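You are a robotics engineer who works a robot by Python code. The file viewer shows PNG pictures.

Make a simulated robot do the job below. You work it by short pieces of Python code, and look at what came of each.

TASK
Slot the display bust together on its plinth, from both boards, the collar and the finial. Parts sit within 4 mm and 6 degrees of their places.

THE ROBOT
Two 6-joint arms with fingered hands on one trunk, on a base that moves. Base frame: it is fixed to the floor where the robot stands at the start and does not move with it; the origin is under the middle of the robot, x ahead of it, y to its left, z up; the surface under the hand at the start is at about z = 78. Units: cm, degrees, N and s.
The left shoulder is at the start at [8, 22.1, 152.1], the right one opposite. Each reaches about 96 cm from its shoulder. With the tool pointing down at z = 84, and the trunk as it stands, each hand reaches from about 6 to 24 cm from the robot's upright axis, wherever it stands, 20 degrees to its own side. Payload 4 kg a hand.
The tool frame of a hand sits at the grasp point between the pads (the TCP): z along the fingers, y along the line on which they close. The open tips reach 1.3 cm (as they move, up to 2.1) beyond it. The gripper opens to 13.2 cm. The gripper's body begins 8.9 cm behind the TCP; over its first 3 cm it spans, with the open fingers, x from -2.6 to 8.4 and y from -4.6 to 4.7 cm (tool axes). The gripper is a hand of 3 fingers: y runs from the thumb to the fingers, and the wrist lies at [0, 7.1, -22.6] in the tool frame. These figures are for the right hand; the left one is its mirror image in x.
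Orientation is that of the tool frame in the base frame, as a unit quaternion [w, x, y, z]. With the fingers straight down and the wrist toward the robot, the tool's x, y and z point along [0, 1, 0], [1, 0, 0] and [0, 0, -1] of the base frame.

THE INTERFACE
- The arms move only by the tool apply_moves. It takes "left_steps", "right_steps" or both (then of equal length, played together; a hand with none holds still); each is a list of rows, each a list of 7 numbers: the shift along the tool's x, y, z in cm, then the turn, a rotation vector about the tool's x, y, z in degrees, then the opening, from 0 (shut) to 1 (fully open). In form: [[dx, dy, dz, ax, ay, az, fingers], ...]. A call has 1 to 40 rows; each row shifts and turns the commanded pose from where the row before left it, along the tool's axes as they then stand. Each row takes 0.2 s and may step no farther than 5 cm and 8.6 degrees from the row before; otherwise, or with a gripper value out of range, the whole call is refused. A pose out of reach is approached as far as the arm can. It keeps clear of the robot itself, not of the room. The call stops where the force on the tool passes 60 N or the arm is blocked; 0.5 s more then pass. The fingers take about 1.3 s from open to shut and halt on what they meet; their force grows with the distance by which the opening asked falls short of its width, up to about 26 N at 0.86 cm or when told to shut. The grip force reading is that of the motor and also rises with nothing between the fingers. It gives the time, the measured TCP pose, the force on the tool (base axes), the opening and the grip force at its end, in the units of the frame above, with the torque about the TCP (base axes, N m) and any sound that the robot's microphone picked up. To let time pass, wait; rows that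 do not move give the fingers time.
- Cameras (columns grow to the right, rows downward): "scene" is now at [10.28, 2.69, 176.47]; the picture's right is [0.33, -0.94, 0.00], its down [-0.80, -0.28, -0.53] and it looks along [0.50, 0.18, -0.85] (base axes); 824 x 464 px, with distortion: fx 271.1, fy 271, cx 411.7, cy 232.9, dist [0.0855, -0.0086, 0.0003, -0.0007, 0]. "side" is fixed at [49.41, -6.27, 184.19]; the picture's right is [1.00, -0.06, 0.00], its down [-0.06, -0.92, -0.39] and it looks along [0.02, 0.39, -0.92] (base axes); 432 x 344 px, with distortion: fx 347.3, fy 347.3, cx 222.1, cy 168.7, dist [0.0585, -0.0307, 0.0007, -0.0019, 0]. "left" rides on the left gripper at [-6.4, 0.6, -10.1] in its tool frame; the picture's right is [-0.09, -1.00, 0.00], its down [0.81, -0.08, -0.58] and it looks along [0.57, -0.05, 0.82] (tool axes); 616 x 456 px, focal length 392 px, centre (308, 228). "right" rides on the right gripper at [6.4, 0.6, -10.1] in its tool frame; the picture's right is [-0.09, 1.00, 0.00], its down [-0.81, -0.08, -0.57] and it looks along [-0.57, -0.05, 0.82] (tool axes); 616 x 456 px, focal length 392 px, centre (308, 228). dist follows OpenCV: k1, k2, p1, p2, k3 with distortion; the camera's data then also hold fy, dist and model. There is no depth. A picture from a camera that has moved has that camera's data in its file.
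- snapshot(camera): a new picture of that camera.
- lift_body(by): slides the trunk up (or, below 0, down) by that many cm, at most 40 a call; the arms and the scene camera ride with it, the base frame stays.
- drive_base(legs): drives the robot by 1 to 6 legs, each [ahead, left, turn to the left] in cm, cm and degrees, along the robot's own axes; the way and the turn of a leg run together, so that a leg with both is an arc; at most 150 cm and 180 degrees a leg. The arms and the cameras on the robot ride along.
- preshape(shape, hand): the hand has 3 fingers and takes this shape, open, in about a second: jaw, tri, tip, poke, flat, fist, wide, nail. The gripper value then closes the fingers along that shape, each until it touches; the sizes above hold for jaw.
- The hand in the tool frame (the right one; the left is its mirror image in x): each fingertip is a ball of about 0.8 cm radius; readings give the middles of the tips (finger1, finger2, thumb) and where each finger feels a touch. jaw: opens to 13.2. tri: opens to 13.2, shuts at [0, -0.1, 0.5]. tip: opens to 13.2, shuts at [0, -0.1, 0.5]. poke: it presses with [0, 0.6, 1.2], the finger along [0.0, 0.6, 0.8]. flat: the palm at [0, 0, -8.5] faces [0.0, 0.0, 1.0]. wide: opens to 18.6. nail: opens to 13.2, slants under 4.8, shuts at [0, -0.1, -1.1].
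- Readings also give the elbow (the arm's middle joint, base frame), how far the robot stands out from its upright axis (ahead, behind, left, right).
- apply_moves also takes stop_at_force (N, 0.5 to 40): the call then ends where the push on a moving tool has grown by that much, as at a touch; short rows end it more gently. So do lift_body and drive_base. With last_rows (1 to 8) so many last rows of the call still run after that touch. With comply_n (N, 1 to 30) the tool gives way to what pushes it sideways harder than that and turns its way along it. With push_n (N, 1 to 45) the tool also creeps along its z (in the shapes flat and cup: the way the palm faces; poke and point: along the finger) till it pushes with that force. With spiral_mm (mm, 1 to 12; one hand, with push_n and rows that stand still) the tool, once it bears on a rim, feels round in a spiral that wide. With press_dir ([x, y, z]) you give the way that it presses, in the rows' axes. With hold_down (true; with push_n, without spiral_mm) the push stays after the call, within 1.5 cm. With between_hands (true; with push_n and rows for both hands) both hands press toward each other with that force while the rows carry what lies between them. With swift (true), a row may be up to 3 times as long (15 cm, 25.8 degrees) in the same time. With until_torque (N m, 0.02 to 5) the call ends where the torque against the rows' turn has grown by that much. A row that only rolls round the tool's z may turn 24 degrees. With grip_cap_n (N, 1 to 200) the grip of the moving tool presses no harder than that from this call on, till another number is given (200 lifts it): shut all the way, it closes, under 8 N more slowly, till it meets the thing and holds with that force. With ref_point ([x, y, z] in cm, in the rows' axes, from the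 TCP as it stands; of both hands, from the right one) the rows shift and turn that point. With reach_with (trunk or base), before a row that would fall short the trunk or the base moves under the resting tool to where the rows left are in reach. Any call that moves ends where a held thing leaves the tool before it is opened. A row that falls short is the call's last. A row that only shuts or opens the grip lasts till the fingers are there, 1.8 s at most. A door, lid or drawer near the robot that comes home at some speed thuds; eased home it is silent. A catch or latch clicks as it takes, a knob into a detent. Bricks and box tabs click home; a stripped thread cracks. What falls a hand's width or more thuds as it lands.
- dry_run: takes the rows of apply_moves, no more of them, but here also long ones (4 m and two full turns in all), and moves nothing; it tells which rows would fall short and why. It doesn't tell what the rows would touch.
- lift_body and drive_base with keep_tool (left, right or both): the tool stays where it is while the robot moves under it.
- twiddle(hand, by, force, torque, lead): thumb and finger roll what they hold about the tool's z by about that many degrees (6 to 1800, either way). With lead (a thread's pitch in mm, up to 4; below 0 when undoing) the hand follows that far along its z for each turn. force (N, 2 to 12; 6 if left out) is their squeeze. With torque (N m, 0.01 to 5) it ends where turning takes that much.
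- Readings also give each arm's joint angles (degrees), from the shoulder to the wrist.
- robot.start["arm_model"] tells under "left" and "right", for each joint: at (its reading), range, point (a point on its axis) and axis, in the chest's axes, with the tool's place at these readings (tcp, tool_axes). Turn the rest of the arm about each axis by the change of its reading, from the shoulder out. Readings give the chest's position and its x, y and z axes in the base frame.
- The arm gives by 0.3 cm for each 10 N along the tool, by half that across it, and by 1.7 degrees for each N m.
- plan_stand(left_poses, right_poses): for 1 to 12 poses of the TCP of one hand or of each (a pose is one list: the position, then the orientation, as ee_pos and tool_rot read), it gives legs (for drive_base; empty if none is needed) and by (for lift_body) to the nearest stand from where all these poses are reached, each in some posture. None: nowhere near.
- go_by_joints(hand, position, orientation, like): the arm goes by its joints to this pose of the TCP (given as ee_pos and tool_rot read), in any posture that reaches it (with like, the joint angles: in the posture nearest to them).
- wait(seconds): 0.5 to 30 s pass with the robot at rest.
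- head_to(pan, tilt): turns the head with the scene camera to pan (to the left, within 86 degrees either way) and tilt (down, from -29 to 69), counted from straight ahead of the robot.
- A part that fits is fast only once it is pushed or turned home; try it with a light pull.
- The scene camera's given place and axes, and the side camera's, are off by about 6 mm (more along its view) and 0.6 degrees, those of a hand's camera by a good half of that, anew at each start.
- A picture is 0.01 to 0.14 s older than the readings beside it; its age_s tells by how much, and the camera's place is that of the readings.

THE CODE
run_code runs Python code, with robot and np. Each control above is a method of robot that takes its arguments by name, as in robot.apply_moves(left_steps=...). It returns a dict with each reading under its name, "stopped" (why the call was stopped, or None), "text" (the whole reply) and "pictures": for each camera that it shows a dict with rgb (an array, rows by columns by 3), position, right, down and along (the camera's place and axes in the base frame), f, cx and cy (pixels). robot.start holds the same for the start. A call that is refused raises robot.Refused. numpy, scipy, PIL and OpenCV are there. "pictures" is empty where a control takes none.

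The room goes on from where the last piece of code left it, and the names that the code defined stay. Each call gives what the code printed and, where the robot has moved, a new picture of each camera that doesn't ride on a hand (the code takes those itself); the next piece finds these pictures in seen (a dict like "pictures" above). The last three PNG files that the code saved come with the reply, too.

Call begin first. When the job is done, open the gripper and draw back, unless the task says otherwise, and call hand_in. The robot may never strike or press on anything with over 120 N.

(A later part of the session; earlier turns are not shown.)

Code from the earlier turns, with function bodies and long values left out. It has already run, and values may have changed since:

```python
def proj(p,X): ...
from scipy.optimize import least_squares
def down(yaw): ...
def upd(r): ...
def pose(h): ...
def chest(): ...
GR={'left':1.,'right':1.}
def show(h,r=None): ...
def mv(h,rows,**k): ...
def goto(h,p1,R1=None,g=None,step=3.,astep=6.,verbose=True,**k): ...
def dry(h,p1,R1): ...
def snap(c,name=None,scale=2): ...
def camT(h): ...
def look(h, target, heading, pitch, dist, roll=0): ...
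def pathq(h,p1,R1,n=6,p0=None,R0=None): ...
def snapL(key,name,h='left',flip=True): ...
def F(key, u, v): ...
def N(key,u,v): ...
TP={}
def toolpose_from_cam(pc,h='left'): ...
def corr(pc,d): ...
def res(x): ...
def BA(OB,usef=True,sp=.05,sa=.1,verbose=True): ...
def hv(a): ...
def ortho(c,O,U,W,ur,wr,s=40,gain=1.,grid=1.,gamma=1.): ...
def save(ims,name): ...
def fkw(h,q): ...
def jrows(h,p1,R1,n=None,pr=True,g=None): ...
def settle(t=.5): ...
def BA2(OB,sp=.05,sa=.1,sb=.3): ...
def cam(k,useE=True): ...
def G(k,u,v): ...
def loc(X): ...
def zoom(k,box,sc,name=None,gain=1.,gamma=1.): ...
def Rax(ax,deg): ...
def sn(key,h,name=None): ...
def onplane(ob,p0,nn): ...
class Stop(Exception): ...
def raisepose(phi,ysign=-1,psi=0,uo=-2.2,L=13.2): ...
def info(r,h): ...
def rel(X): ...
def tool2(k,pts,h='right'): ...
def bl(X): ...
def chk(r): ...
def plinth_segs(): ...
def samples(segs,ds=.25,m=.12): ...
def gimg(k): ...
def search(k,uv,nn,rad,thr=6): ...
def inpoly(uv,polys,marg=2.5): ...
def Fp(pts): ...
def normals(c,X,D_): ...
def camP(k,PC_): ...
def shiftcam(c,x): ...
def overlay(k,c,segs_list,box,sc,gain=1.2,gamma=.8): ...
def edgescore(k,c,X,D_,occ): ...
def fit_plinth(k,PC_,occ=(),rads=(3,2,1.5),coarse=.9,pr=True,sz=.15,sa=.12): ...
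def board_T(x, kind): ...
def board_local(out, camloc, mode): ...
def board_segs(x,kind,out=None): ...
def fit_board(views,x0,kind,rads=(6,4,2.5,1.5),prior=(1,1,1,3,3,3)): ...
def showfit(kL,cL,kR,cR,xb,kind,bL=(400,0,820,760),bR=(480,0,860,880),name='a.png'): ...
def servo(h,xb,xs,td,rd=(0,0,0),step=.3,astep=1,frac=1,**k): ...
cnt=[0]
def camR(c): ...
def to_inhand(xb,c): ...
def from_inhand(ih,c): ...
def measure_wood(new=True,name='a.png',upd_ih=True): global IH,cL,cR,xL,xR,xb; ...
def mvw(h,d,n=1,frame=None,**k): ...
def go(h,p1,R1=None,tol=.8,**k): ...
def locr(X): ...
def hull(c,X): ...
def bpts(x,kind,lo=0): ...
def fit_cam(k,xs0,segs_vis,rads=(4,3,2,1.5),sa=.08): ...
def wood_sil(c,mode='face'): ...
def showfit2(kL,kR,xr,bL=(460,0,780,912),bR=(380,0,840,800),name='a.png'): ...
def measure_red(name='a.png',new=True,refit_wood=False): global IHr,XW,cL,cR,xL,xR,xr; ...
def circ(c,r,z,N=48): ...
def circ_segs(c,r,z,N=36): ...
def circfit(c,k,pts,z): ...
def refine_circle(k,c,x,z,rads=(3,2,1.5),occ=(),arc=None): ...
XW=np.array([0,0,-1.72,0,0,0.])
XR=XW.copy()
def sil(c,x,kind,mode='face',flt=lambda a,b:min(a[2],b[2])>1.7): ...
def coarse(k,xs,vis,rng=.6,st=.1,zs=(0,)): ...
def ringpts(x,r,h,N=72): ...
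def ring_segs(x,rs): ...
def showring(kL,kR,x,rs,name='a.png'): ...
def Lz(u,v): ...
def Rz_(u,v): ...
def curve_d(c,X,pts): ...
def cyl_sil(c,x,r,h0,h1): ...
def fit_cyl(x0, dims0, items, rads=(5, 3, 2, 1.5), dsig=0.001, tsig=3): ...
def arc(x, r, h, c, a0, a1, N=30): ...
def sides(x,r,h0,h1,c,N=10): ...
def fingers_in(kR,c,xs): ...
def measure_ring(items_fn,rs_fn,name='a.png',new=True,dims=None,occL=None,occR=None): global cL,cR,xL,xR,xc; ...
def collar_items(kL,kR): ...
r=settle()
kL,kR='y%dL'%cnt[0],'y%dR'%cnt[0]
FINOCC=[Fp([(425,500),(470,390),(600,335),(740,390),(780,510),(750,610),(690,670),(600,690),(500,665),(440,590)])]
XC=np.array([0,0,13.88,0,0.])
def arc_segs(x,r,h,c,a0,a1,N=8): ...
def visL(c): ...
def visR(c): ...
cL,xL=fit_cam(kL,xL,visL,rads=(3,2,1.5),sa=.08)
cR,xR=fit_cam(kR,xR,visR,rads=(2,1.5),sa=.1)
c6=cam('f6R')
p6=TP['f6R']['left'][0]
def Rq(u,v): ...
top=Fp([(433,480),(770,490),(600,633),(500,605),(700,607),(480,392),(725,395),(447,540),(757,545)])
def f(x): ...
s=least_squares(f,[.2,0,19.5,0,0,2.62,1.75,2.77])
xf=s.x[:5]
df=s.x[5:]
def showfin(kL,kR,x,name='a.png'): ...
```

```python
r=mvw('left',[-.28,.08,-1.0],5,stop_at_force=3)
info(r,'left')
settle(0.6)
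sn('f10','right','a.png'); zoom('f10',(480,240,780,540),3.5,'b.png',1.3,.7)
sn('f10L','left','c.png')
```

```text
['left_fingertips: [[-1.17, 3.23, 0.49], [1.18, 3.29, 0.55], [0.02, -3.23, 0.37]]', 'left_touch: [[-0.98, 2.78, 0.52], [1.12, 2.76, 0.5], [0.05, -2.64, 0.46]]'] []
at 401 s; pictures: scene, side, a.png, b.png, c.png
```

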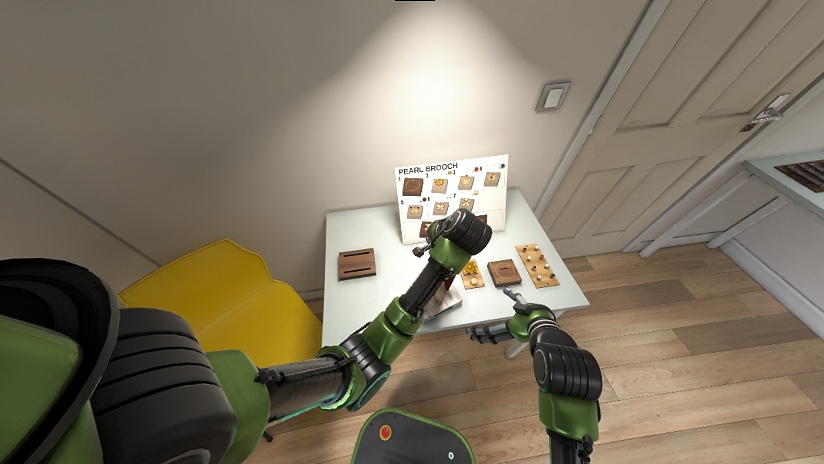

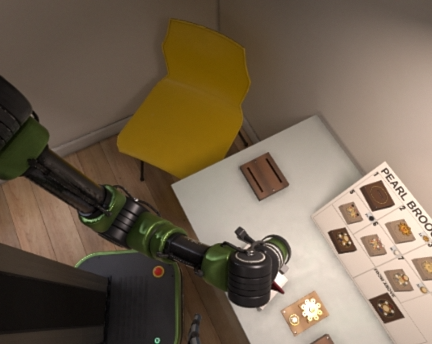

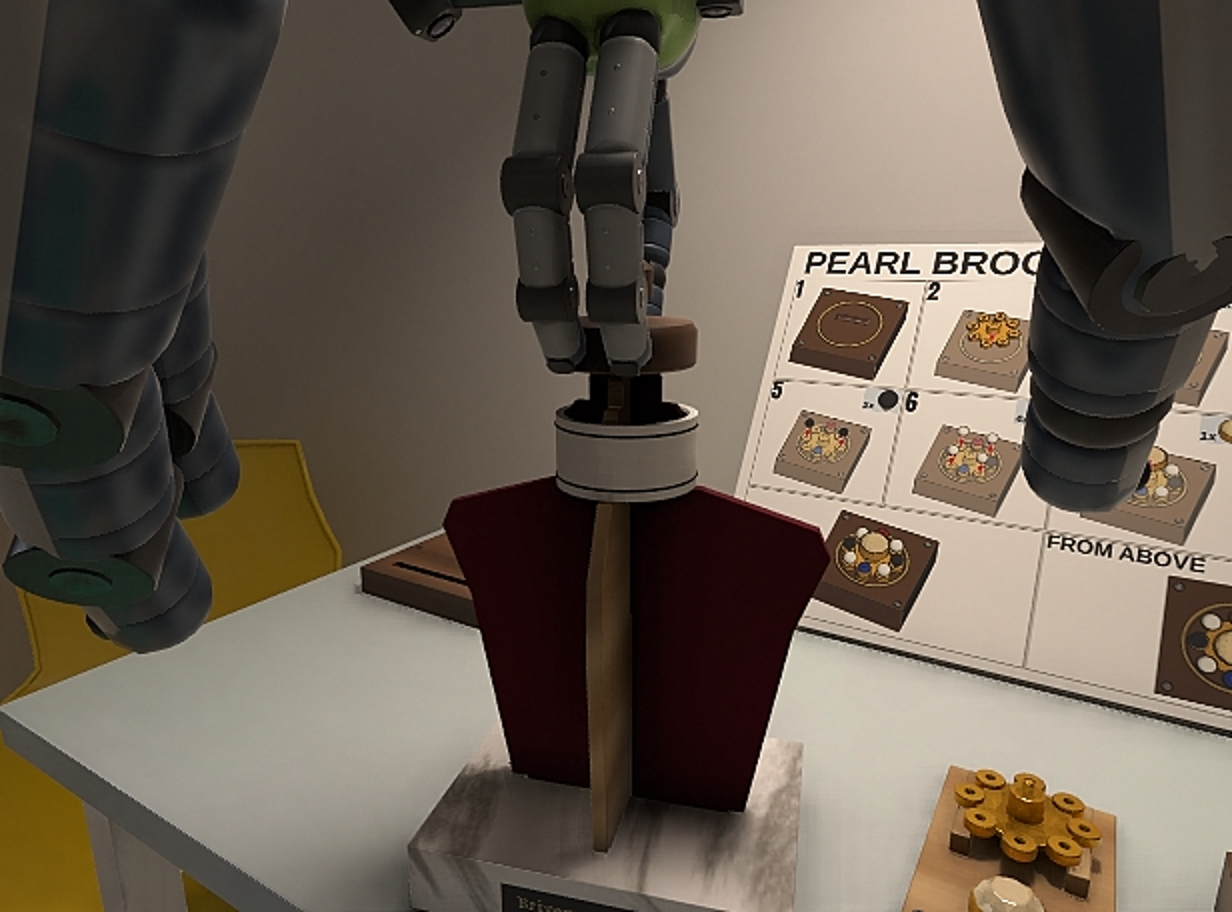

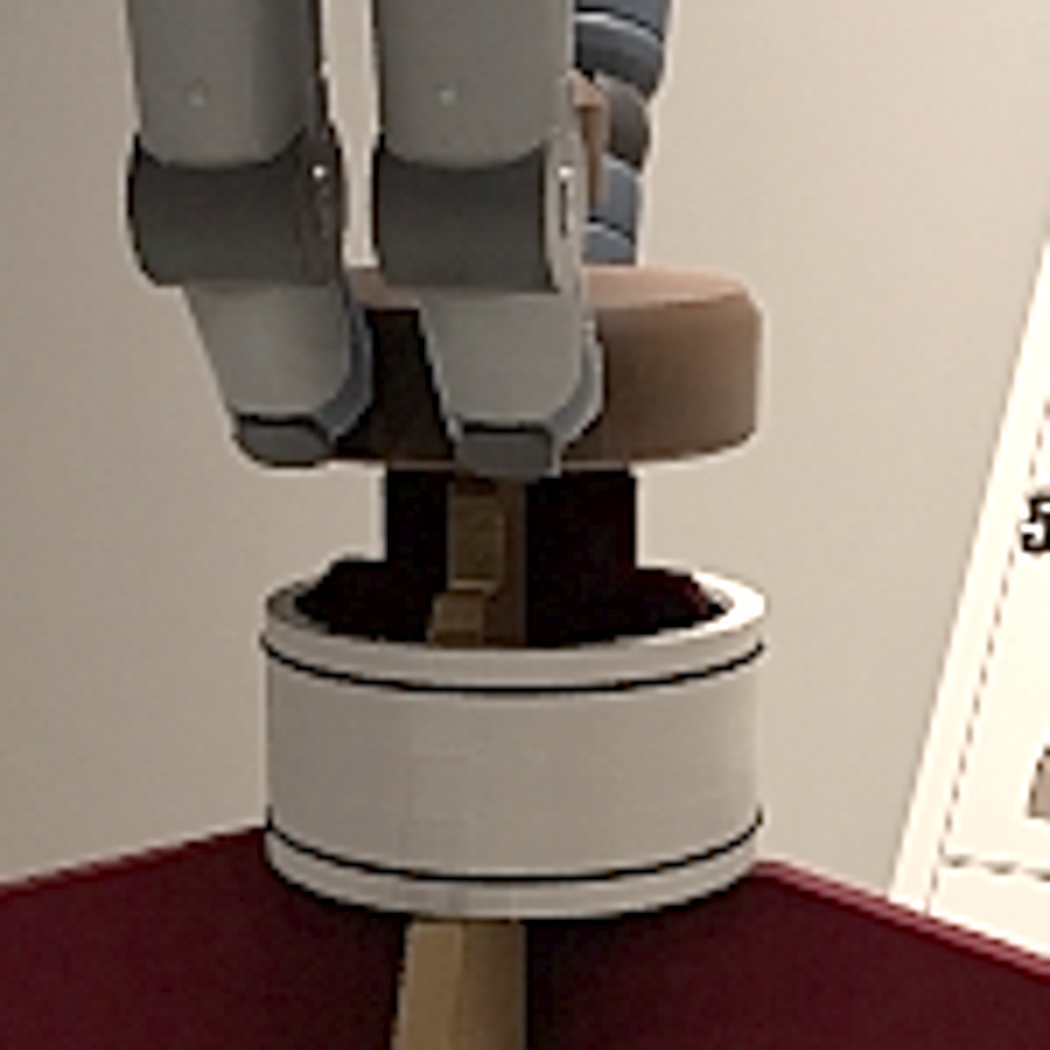

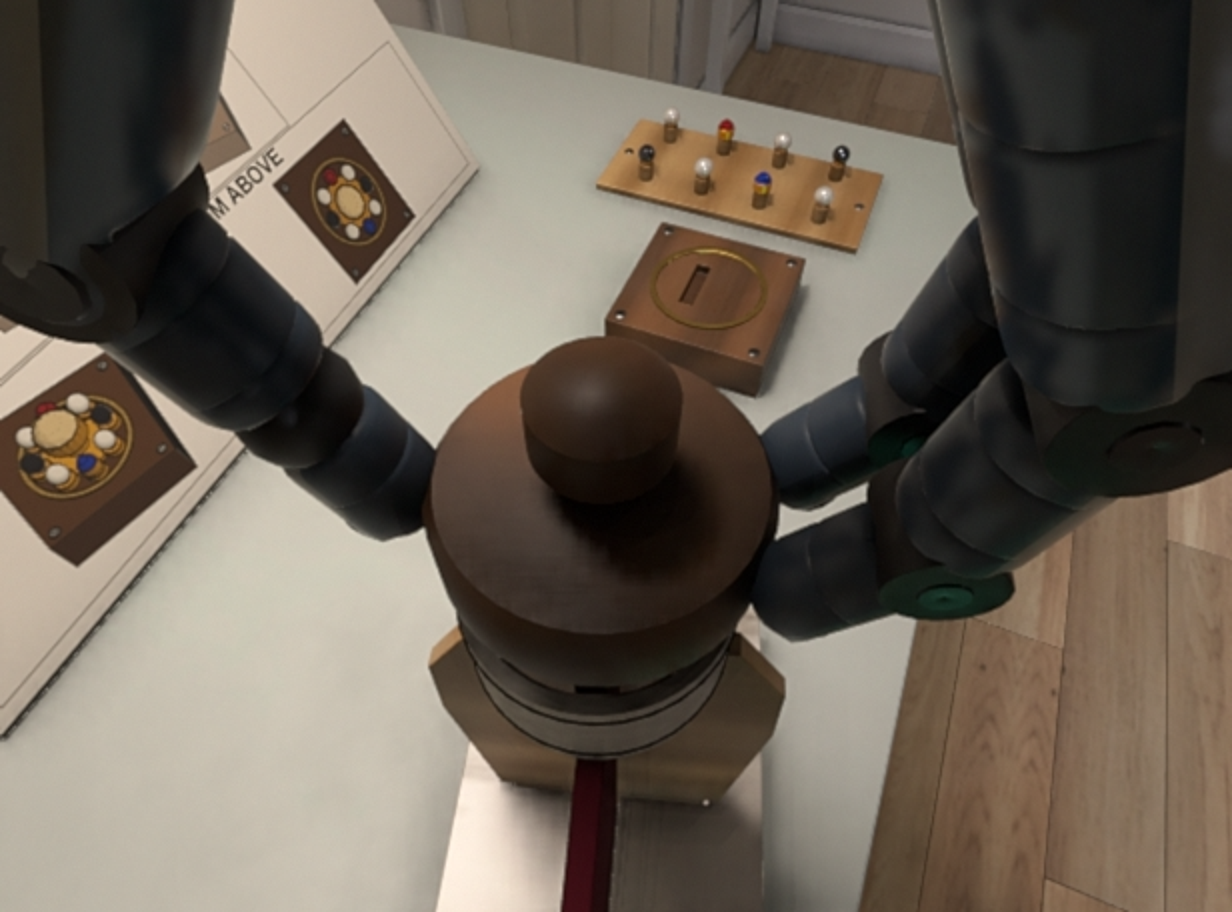

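```python
show('left')
r=mvw('left',[0,0,-1.0],10,stop_at_force=3)
print(r['stopped']); print(r['text'][:900])
settle(0.5)
sn('f11','right'); zoom('f11',(480,240,780,540),3.5,'b.png',1.3,.7)
sn('f11L','left','c.png')
```

```text
left t 400.7 pos [ 59.82   3.92 101.22] yaw -138.7 z [ 0.  0. -1.] F [-0.7, -0.4, -1.3] M [-0.04, 0.0, 0.02] w 4.97 gf 10.2 q [-30.5, 16.7, 0.0, 108.3, -39.7, -105.8, -125.8] stop None
None
time_s: 403.3
left_ee_pos: [59.98, 3.99, 100.18]
left_tool_rot: [-0.002, 0.911, -0.412, 0.001]
left_ft_force: [-0.3, -0.8, -0.2]
left_moment: [0.0, -0.01, -0.01]
left_width: 4.97
left_finger_force: 9.7
left_shape: jaw
left_fingertips: [[-1.17, 3.23, 0.49], [1.18, 3.29, 0.55], [0.02, -3.23, 0.37]]
left_touch: [[-1.04, 2.66, 0.47], [1.13, 2.77, 0.46], [0.15, -2.64, 0.41]]
left_joint angles: [-30.4, 16.0, 0.0, 107.3, -39.4, -104.5, -124.8]
left_elbow: [28.09, 14.84, 107.0]
right_ee_pos: [49.99, -10.93, 100.08]
right_tool_rot: [0.314, -0.477, 0.807, 0.152]
right_ft_force: [-0.1, 0.0, 0.1]
right_moment: [-0.03, 0.01, 0.02]
right_width: 13.2
right_finger_force: 0.1
right_shape: jaw
right_fingertips: [[1.22, 7.48, 0.53], [-1.25, 7.39, 0.5], [-0.04, -7.61, 0.37]]
right_joint angles: [-7.0, -25.9, 0.0, 139.4, -0.1, -56.4, -129.0]
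right_elbow: [2.81, -23.48, 106.83]
left joints allow a turn about
at 404 s; pictures: scene, side, b.png, c.png
```

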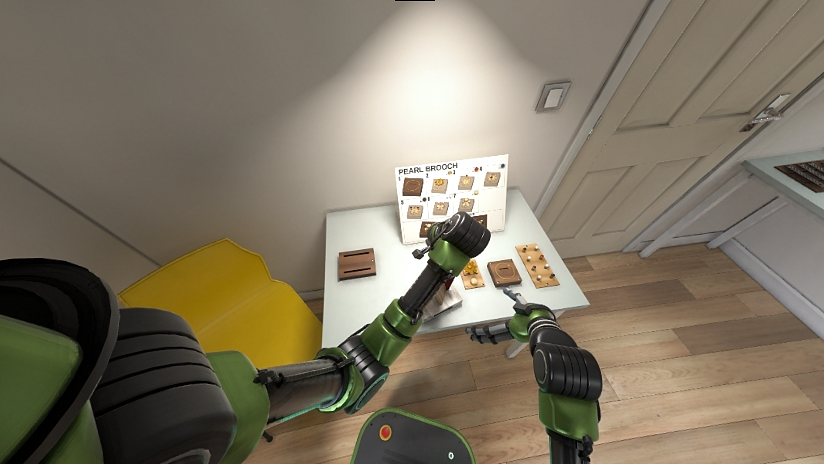

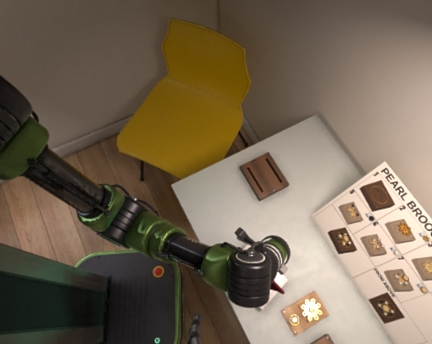

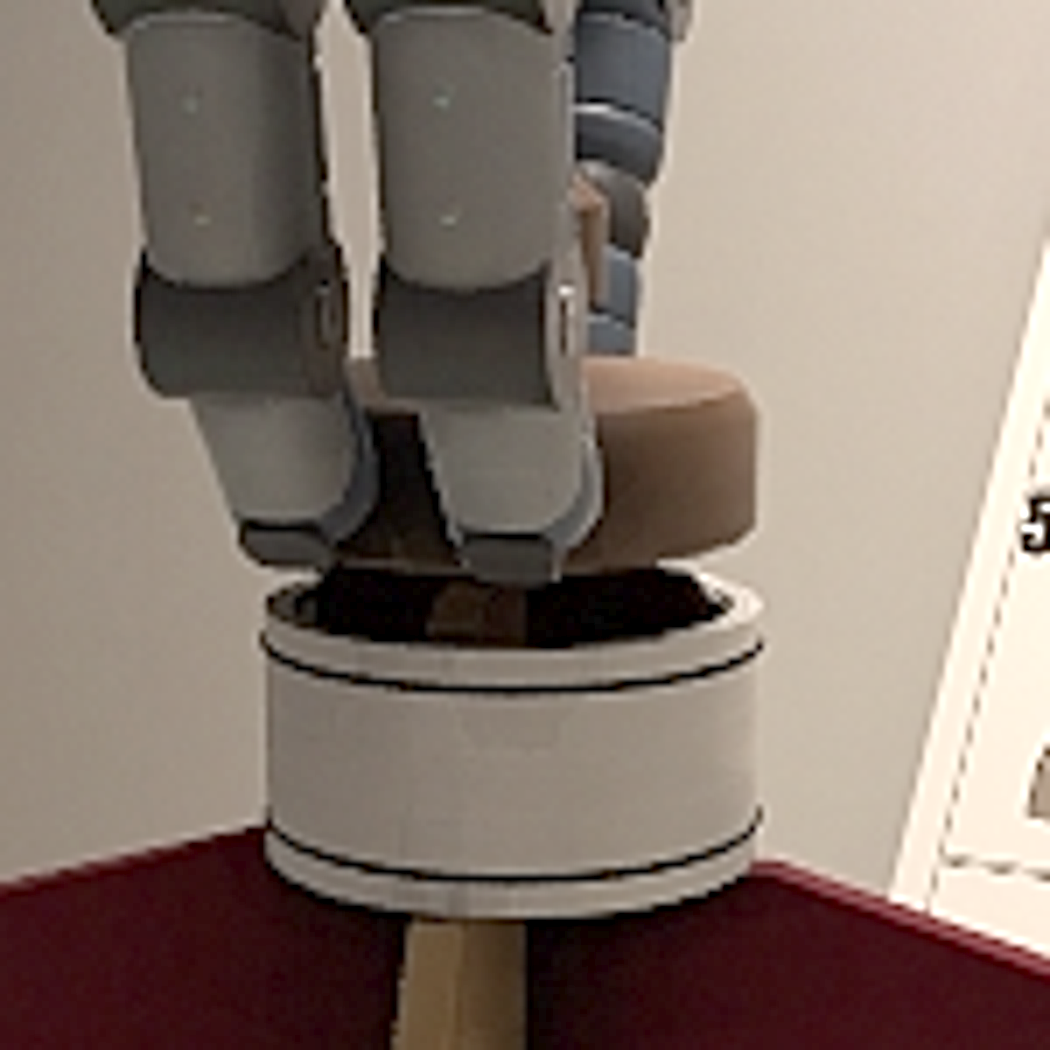

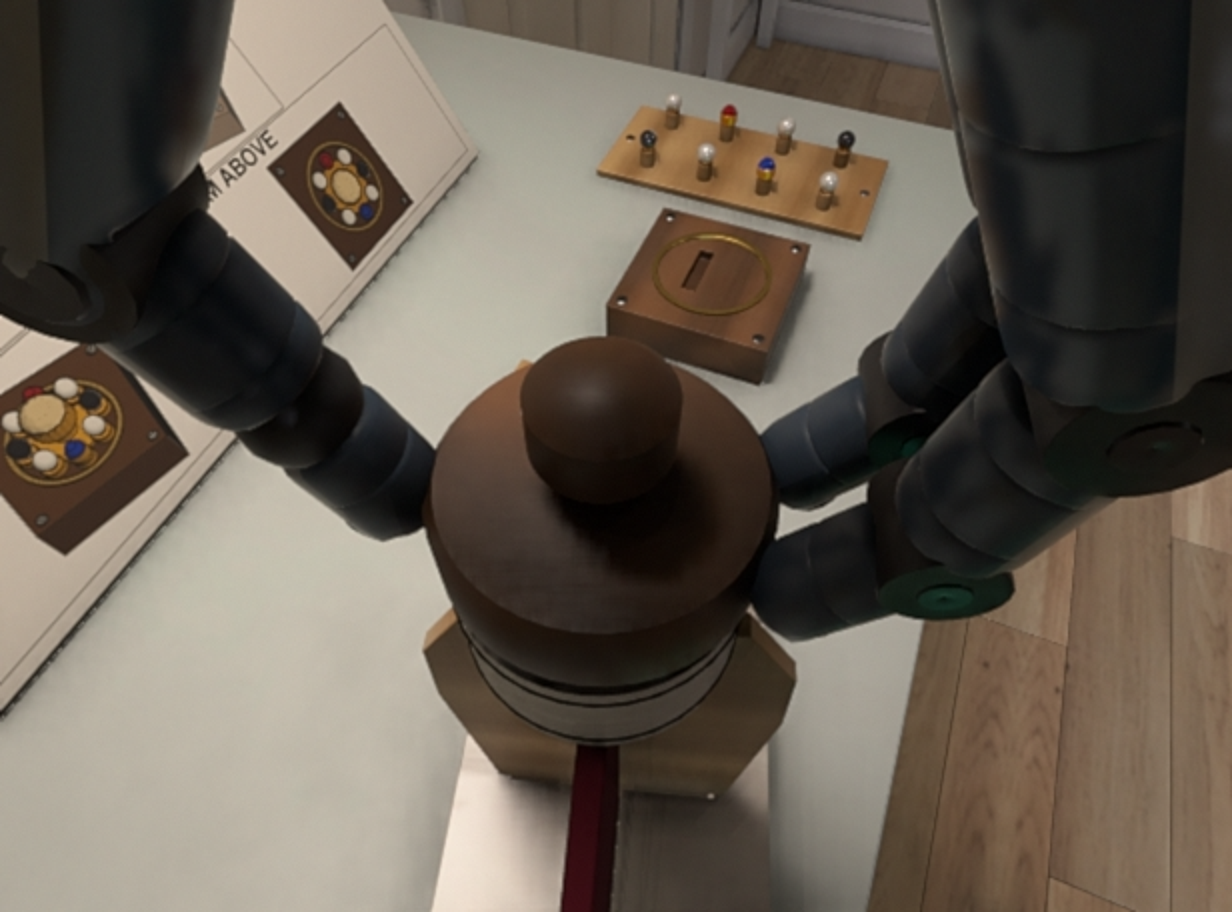

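```python
r=mvw('left',[0.02,0,-0.9],12,stop_at_force=3)
print(r['stopped']); show('left')
settle(0.6); show('left')
sn('f12','right'); zoom('f12',(480,240,780,540),3.5,'b.png',1.3,.7)
sn('f12L','left','c.png')
```

```text
stopped in row 10 (left hand): the force on the tool changed by as much as was asked; the commanded pose now lies on the row's line, as far along as the tool got
left t 406.4 pos [59.97  3.99 99.74] yaw -138.7 z [ 0.  0. -1.] F [-0.5, -0.8, 0.2] M [-0.01, 0.04, 0.03] w 4.97 gf 9.7 q [-30.3, 15.7, 0.0, 107.0, -39.2, -104.0, -124.4] stop stopped in row 10 (left hand): the force on the tool changed by as much as was asked; the commanded pose now lies on the row's line, as far along as the tool got
left t 407.0 pos [59.97  4.   99.75] yaw -138.7 z [ 0.  0. -1.] F [0.2, -0.5, 0.8] M [0.0, -0.01, 0.04] w 4.97 gf 9.8 q [-30.3, 15.7, 0.0, 107.0, -39.3, -104.0, -124.4] stop None
at 407 s; pictures: scene, side, b.png, c.png
```

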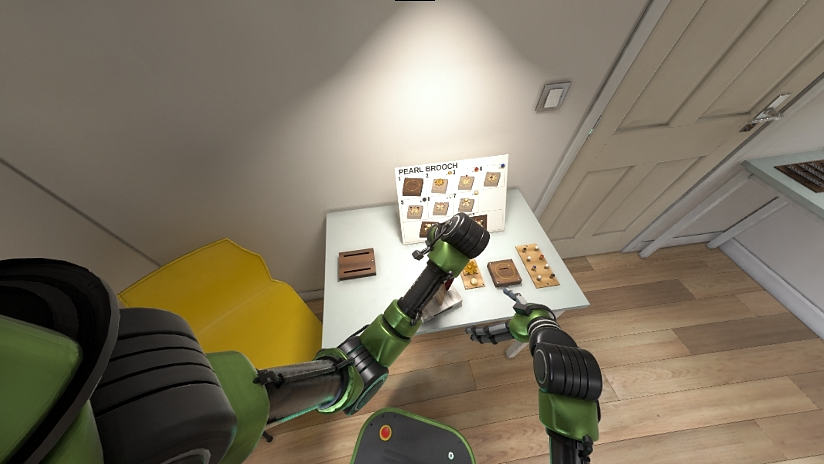

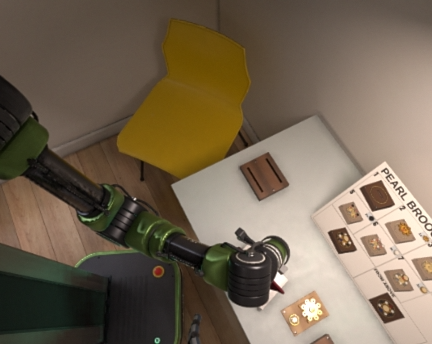

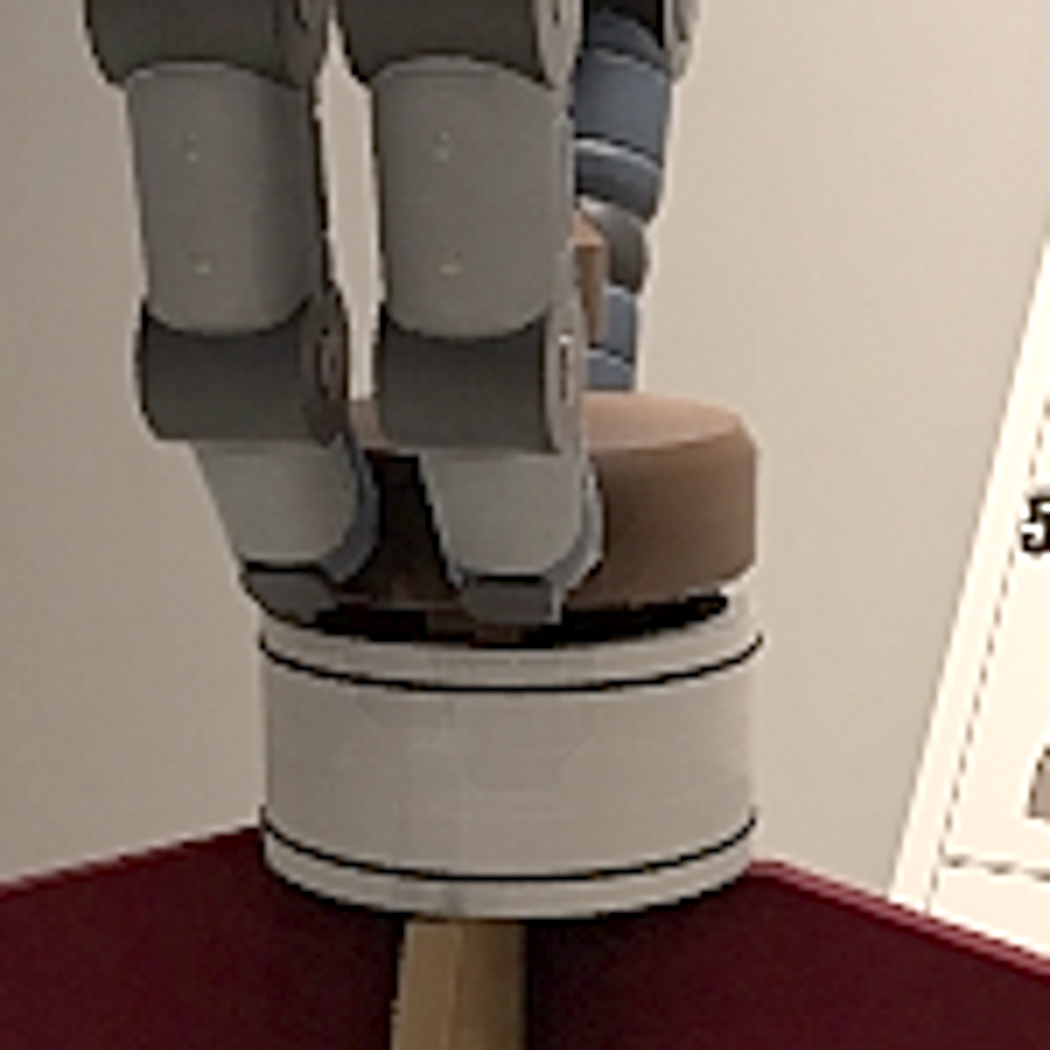

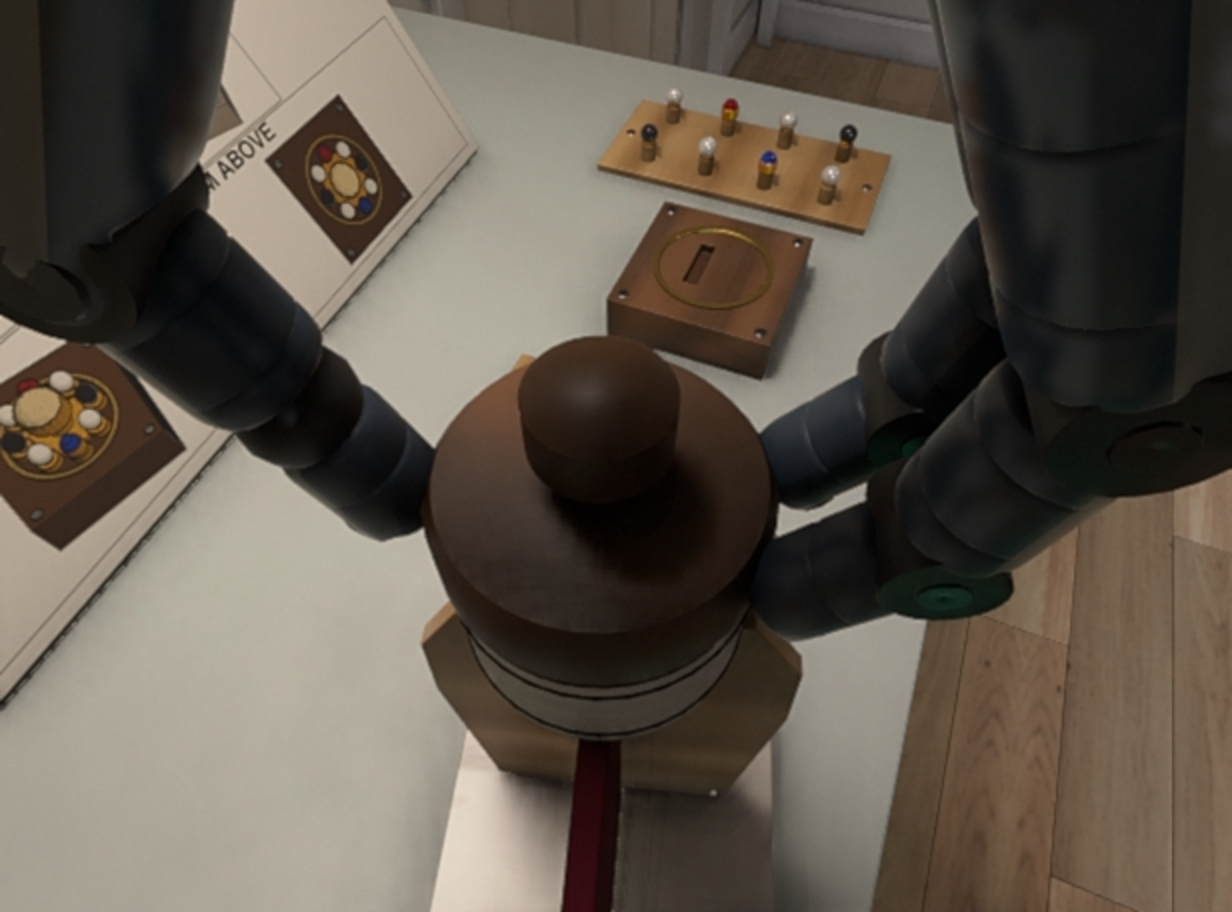

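```python
rows=[[0,0,0,0,0,0,g] for g in (.3,.36,.39,.42,.46,.5,.55,.6,.6,.6)]
r=mv('left',rows); GR['left']=.6
print(r['stopped']); show('left'); info(r,'left')
sn('f13','right'); zoom('f13',(480,240,780,540),3.5,'b.png',1.3,.7)
sn('f13L','left','c.png')
```

```text
None
left t 410.1 pos [59.94  4.01 99.69] yaw -138.7 z [ 0.  0. -1.] F [-1.6, -0.3, -0.1] M [0.01, 0.01, 0.03] w 7.83 gf 0.1 q [-30.3, 15.6, 0.0, 107.0, -39.3, -103.9, -124.4] stop None
['left_mean force: [-0.07, -0.26, 0.28]', 'left_fingertips: [[-1.25, 4.69, 0.43], [1.2, 4.7, 0.48], [0.0, -4.86, 0.39]]'] []
at 410 s; pictures: scene, side, b.png, c.png
```

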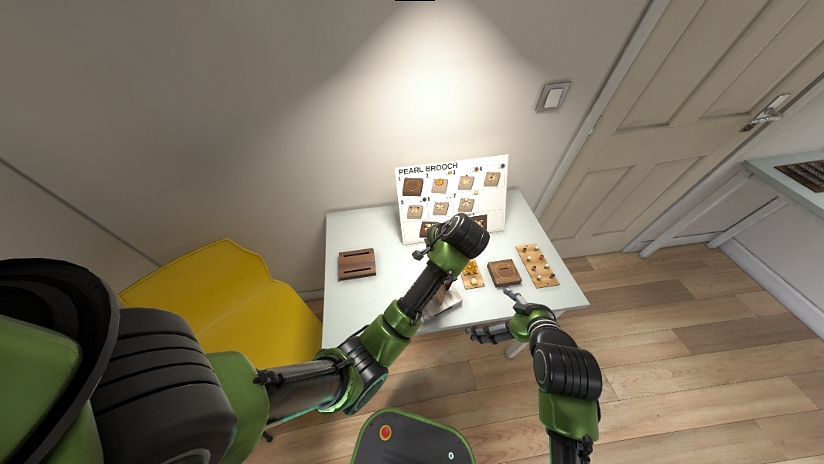

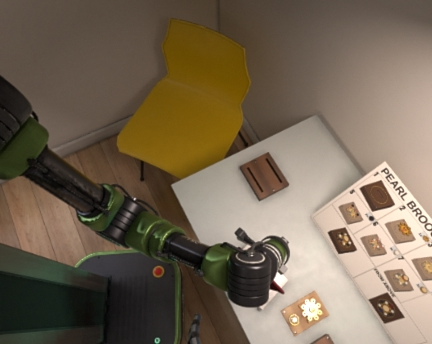

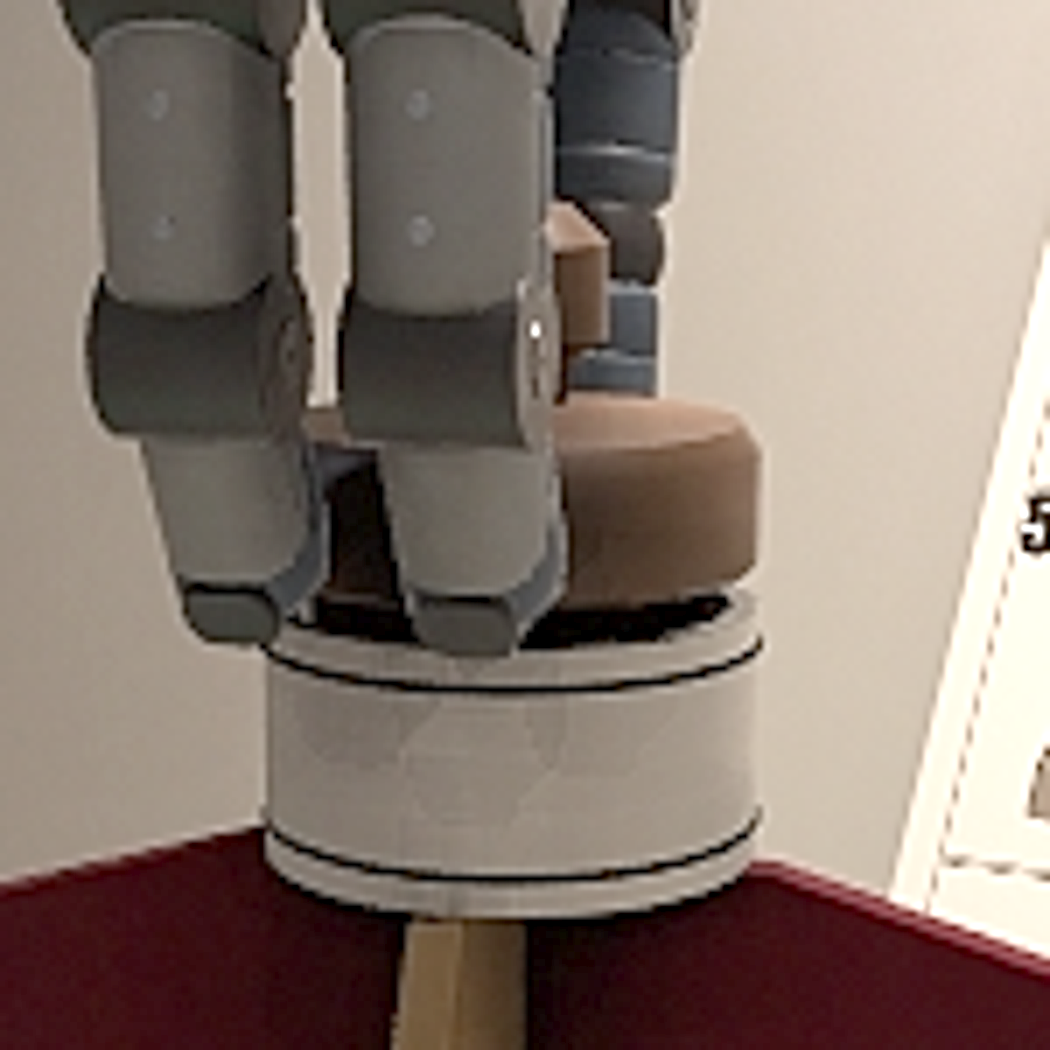

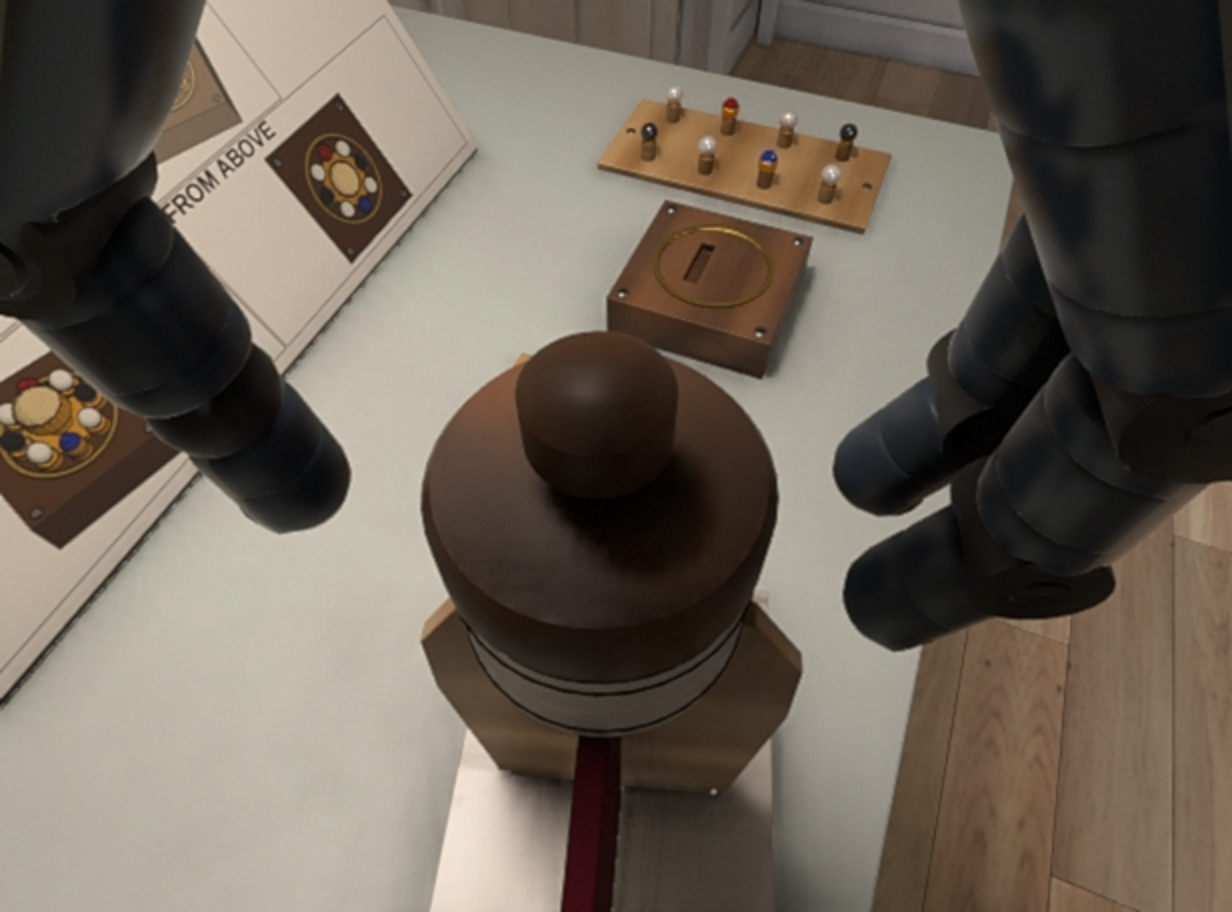

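```python
GR['left']=.7
r=mv('left',[[0,0,0,0,0,0,.7]]*2)
p,R=pose('left')
print(dry('left',p+np.array([0,0,9.]),R))
r=mvw('left',[0,0,9],9,stop_at_force=5); print(r['stopped']); settle(.6); show('left')
sn('f14','right','a.png'); zoom('f14',(480,240,780,540),3.5,'b.png',1.3,.7)
sn('f14L','left','c.png')
```

```text
every row is in reach
left fingertips at the last pose, as now bent (base frame): [[55.1, 1.3, 108.1], [56.7, -0.5, 108.1], [64.0, 7.6, 108.3]]
None
None
left t 415.7 pos [ 59.7    3.85 108.66] yaw -138.7 z [ 0.  0. -1.] F [0.3, -0.5, -0.1] M [-0.01, 0.03, 0.01] w 9.15 gf 0.0 q [-30.6, 23.1, 0.0, 113.5, -42.6, -114.6, -133.9] stop None
at 416 s; pictures: scene, side, a.png, b.png, c.png
```

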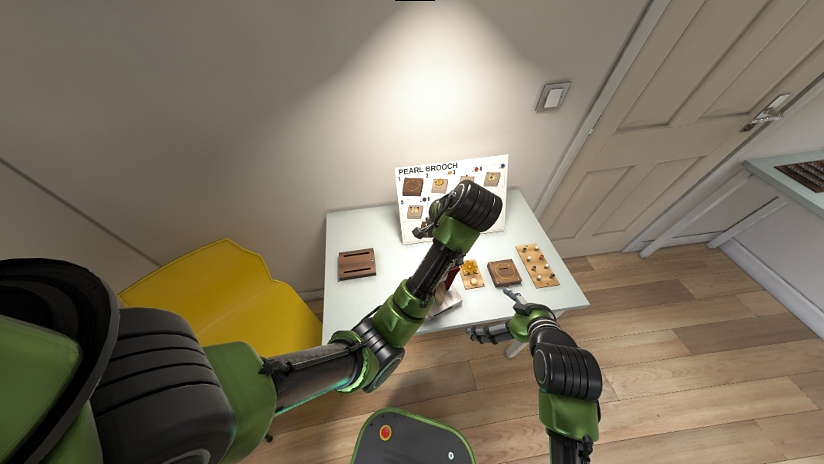

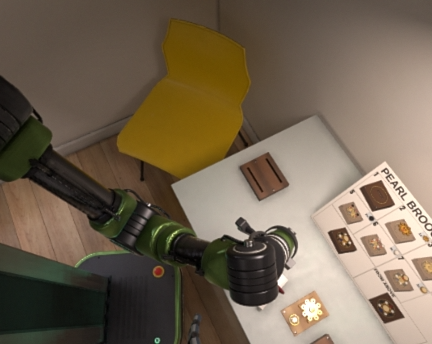

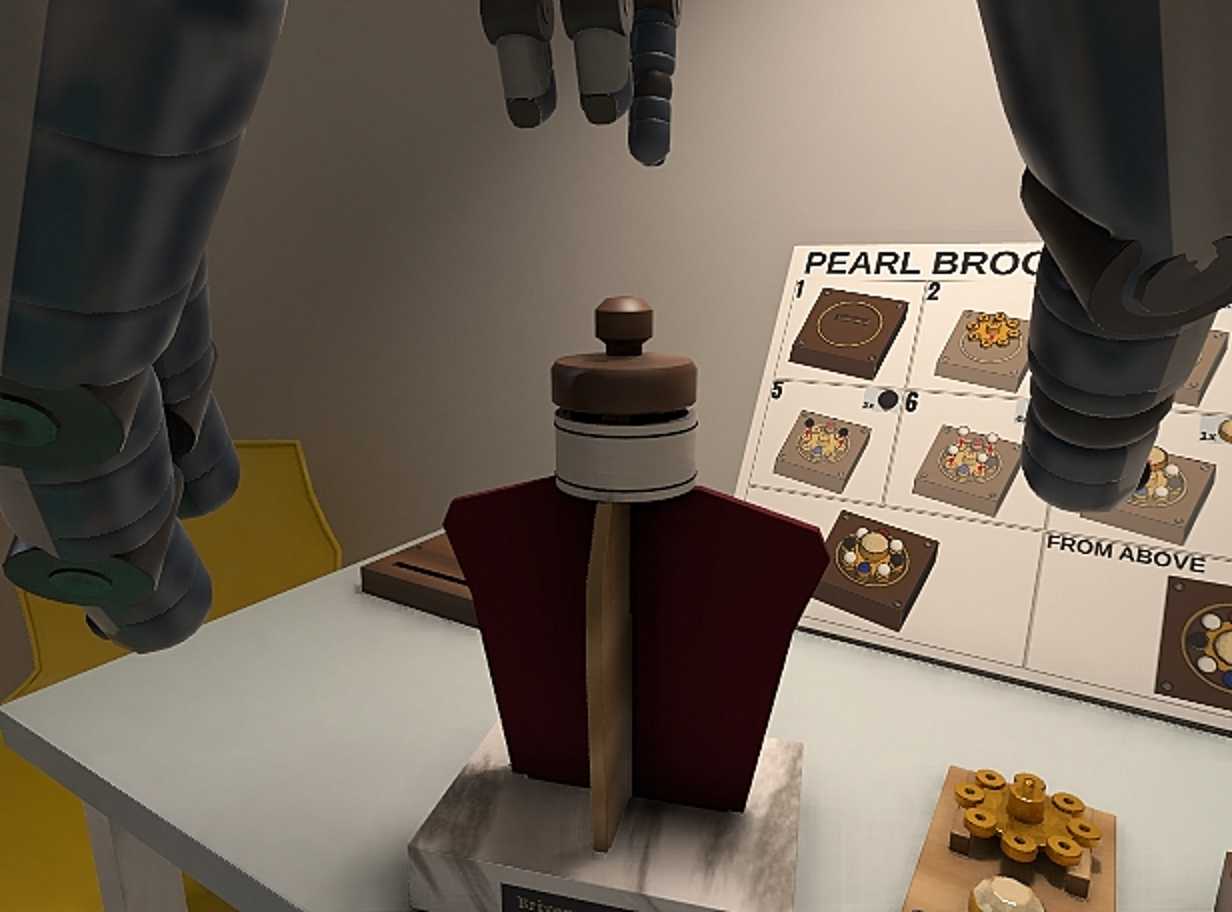

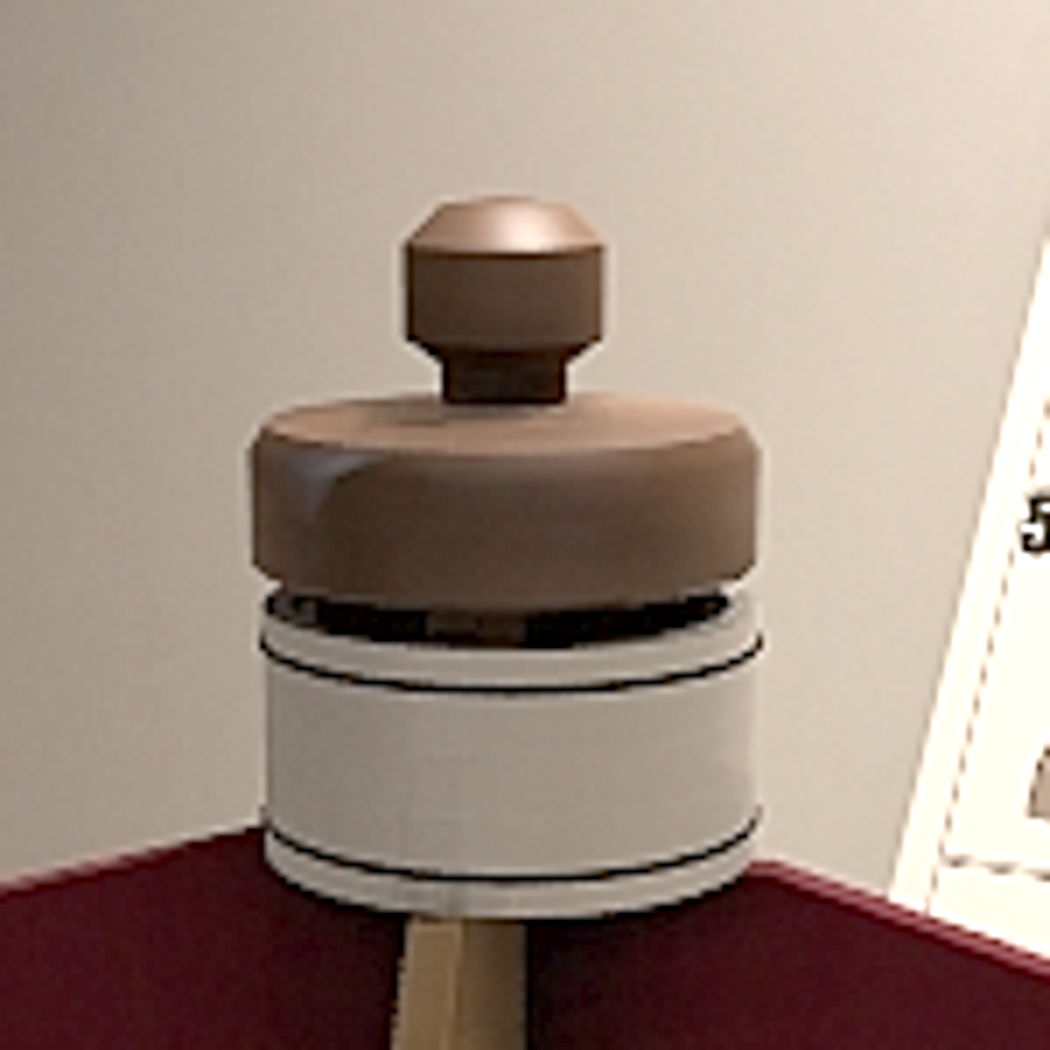

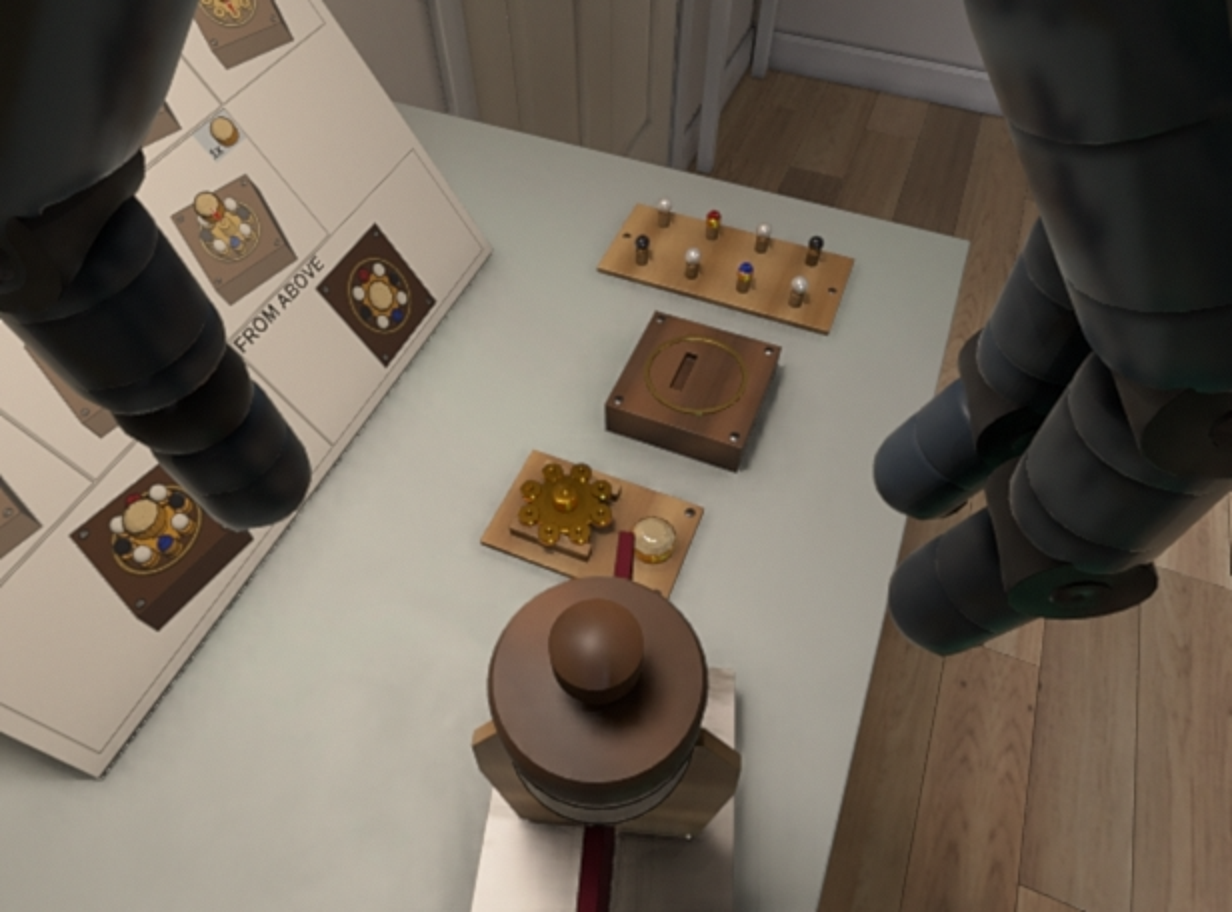

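```python
import inspect
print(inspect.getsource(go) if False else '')
p,R=pose('left'); pr,Rr=pose('right')
for t in [(56,18,112),(52,25,112),(50,30,112)]:
    print('L',t); dry('left',np.array(t,float),R)
for t in [(48,-20,100),(46,-25,100),(48,-28,102)]:
    print('R',t); dry('right',np.array(t,float),Rr)
```

```text
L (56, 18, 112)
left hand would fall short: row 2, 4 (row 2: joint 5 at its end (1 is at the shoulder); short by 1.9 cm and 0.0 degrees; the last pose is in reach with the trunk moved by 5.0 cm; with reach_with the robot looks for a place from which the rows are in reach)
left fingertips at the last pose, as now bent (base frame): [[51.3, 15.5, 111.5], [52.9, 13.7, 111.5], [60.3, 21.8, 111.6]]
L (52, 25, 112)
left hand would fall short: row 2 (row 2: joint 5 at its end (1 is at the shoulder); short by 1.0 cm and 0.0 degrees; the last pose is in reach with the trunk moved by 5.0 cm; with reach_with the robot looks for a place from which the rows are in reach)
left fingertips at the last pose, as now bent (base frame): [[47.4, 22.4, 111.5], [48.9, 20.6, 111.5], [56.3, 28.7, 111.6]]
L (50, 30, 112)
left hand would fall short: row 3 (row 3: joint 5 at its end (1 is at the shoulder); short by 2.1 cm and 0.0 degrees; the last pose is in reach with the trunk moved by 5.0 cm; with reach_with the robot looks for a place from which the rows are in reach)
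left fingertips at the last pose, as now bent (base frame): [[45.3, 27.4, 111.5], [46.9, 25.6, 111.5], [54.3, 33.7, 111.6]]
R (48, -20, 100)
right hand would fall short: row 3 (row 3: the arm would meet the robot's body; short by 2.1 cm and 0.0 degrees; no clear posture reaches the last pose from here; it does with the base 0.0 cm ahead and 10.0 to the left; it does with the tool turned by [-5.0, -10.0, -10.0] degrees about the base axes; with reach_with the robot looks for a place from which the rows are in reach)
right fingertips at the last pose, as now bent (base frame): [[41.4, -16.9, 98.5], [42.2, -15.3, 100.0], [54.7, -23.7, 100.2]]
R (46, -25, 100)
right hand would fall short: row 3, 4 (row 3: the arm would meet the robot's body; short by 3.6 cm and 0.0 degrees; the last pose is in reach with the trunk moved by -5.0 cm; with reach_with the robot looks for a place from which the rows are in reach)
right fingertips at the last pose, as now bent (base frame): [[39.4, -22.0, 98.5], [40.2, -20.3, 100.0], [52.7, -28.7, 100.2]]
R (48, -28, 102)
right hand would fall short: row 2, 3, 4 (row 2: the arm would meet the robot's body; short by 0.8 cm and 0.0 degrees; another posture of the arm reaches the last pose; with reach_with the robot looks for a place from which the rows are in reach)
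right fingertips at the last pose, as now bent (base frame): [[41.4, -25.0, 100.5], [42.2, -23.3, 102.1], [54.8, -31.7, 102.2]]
at 416 s; pictures: scene, side
```

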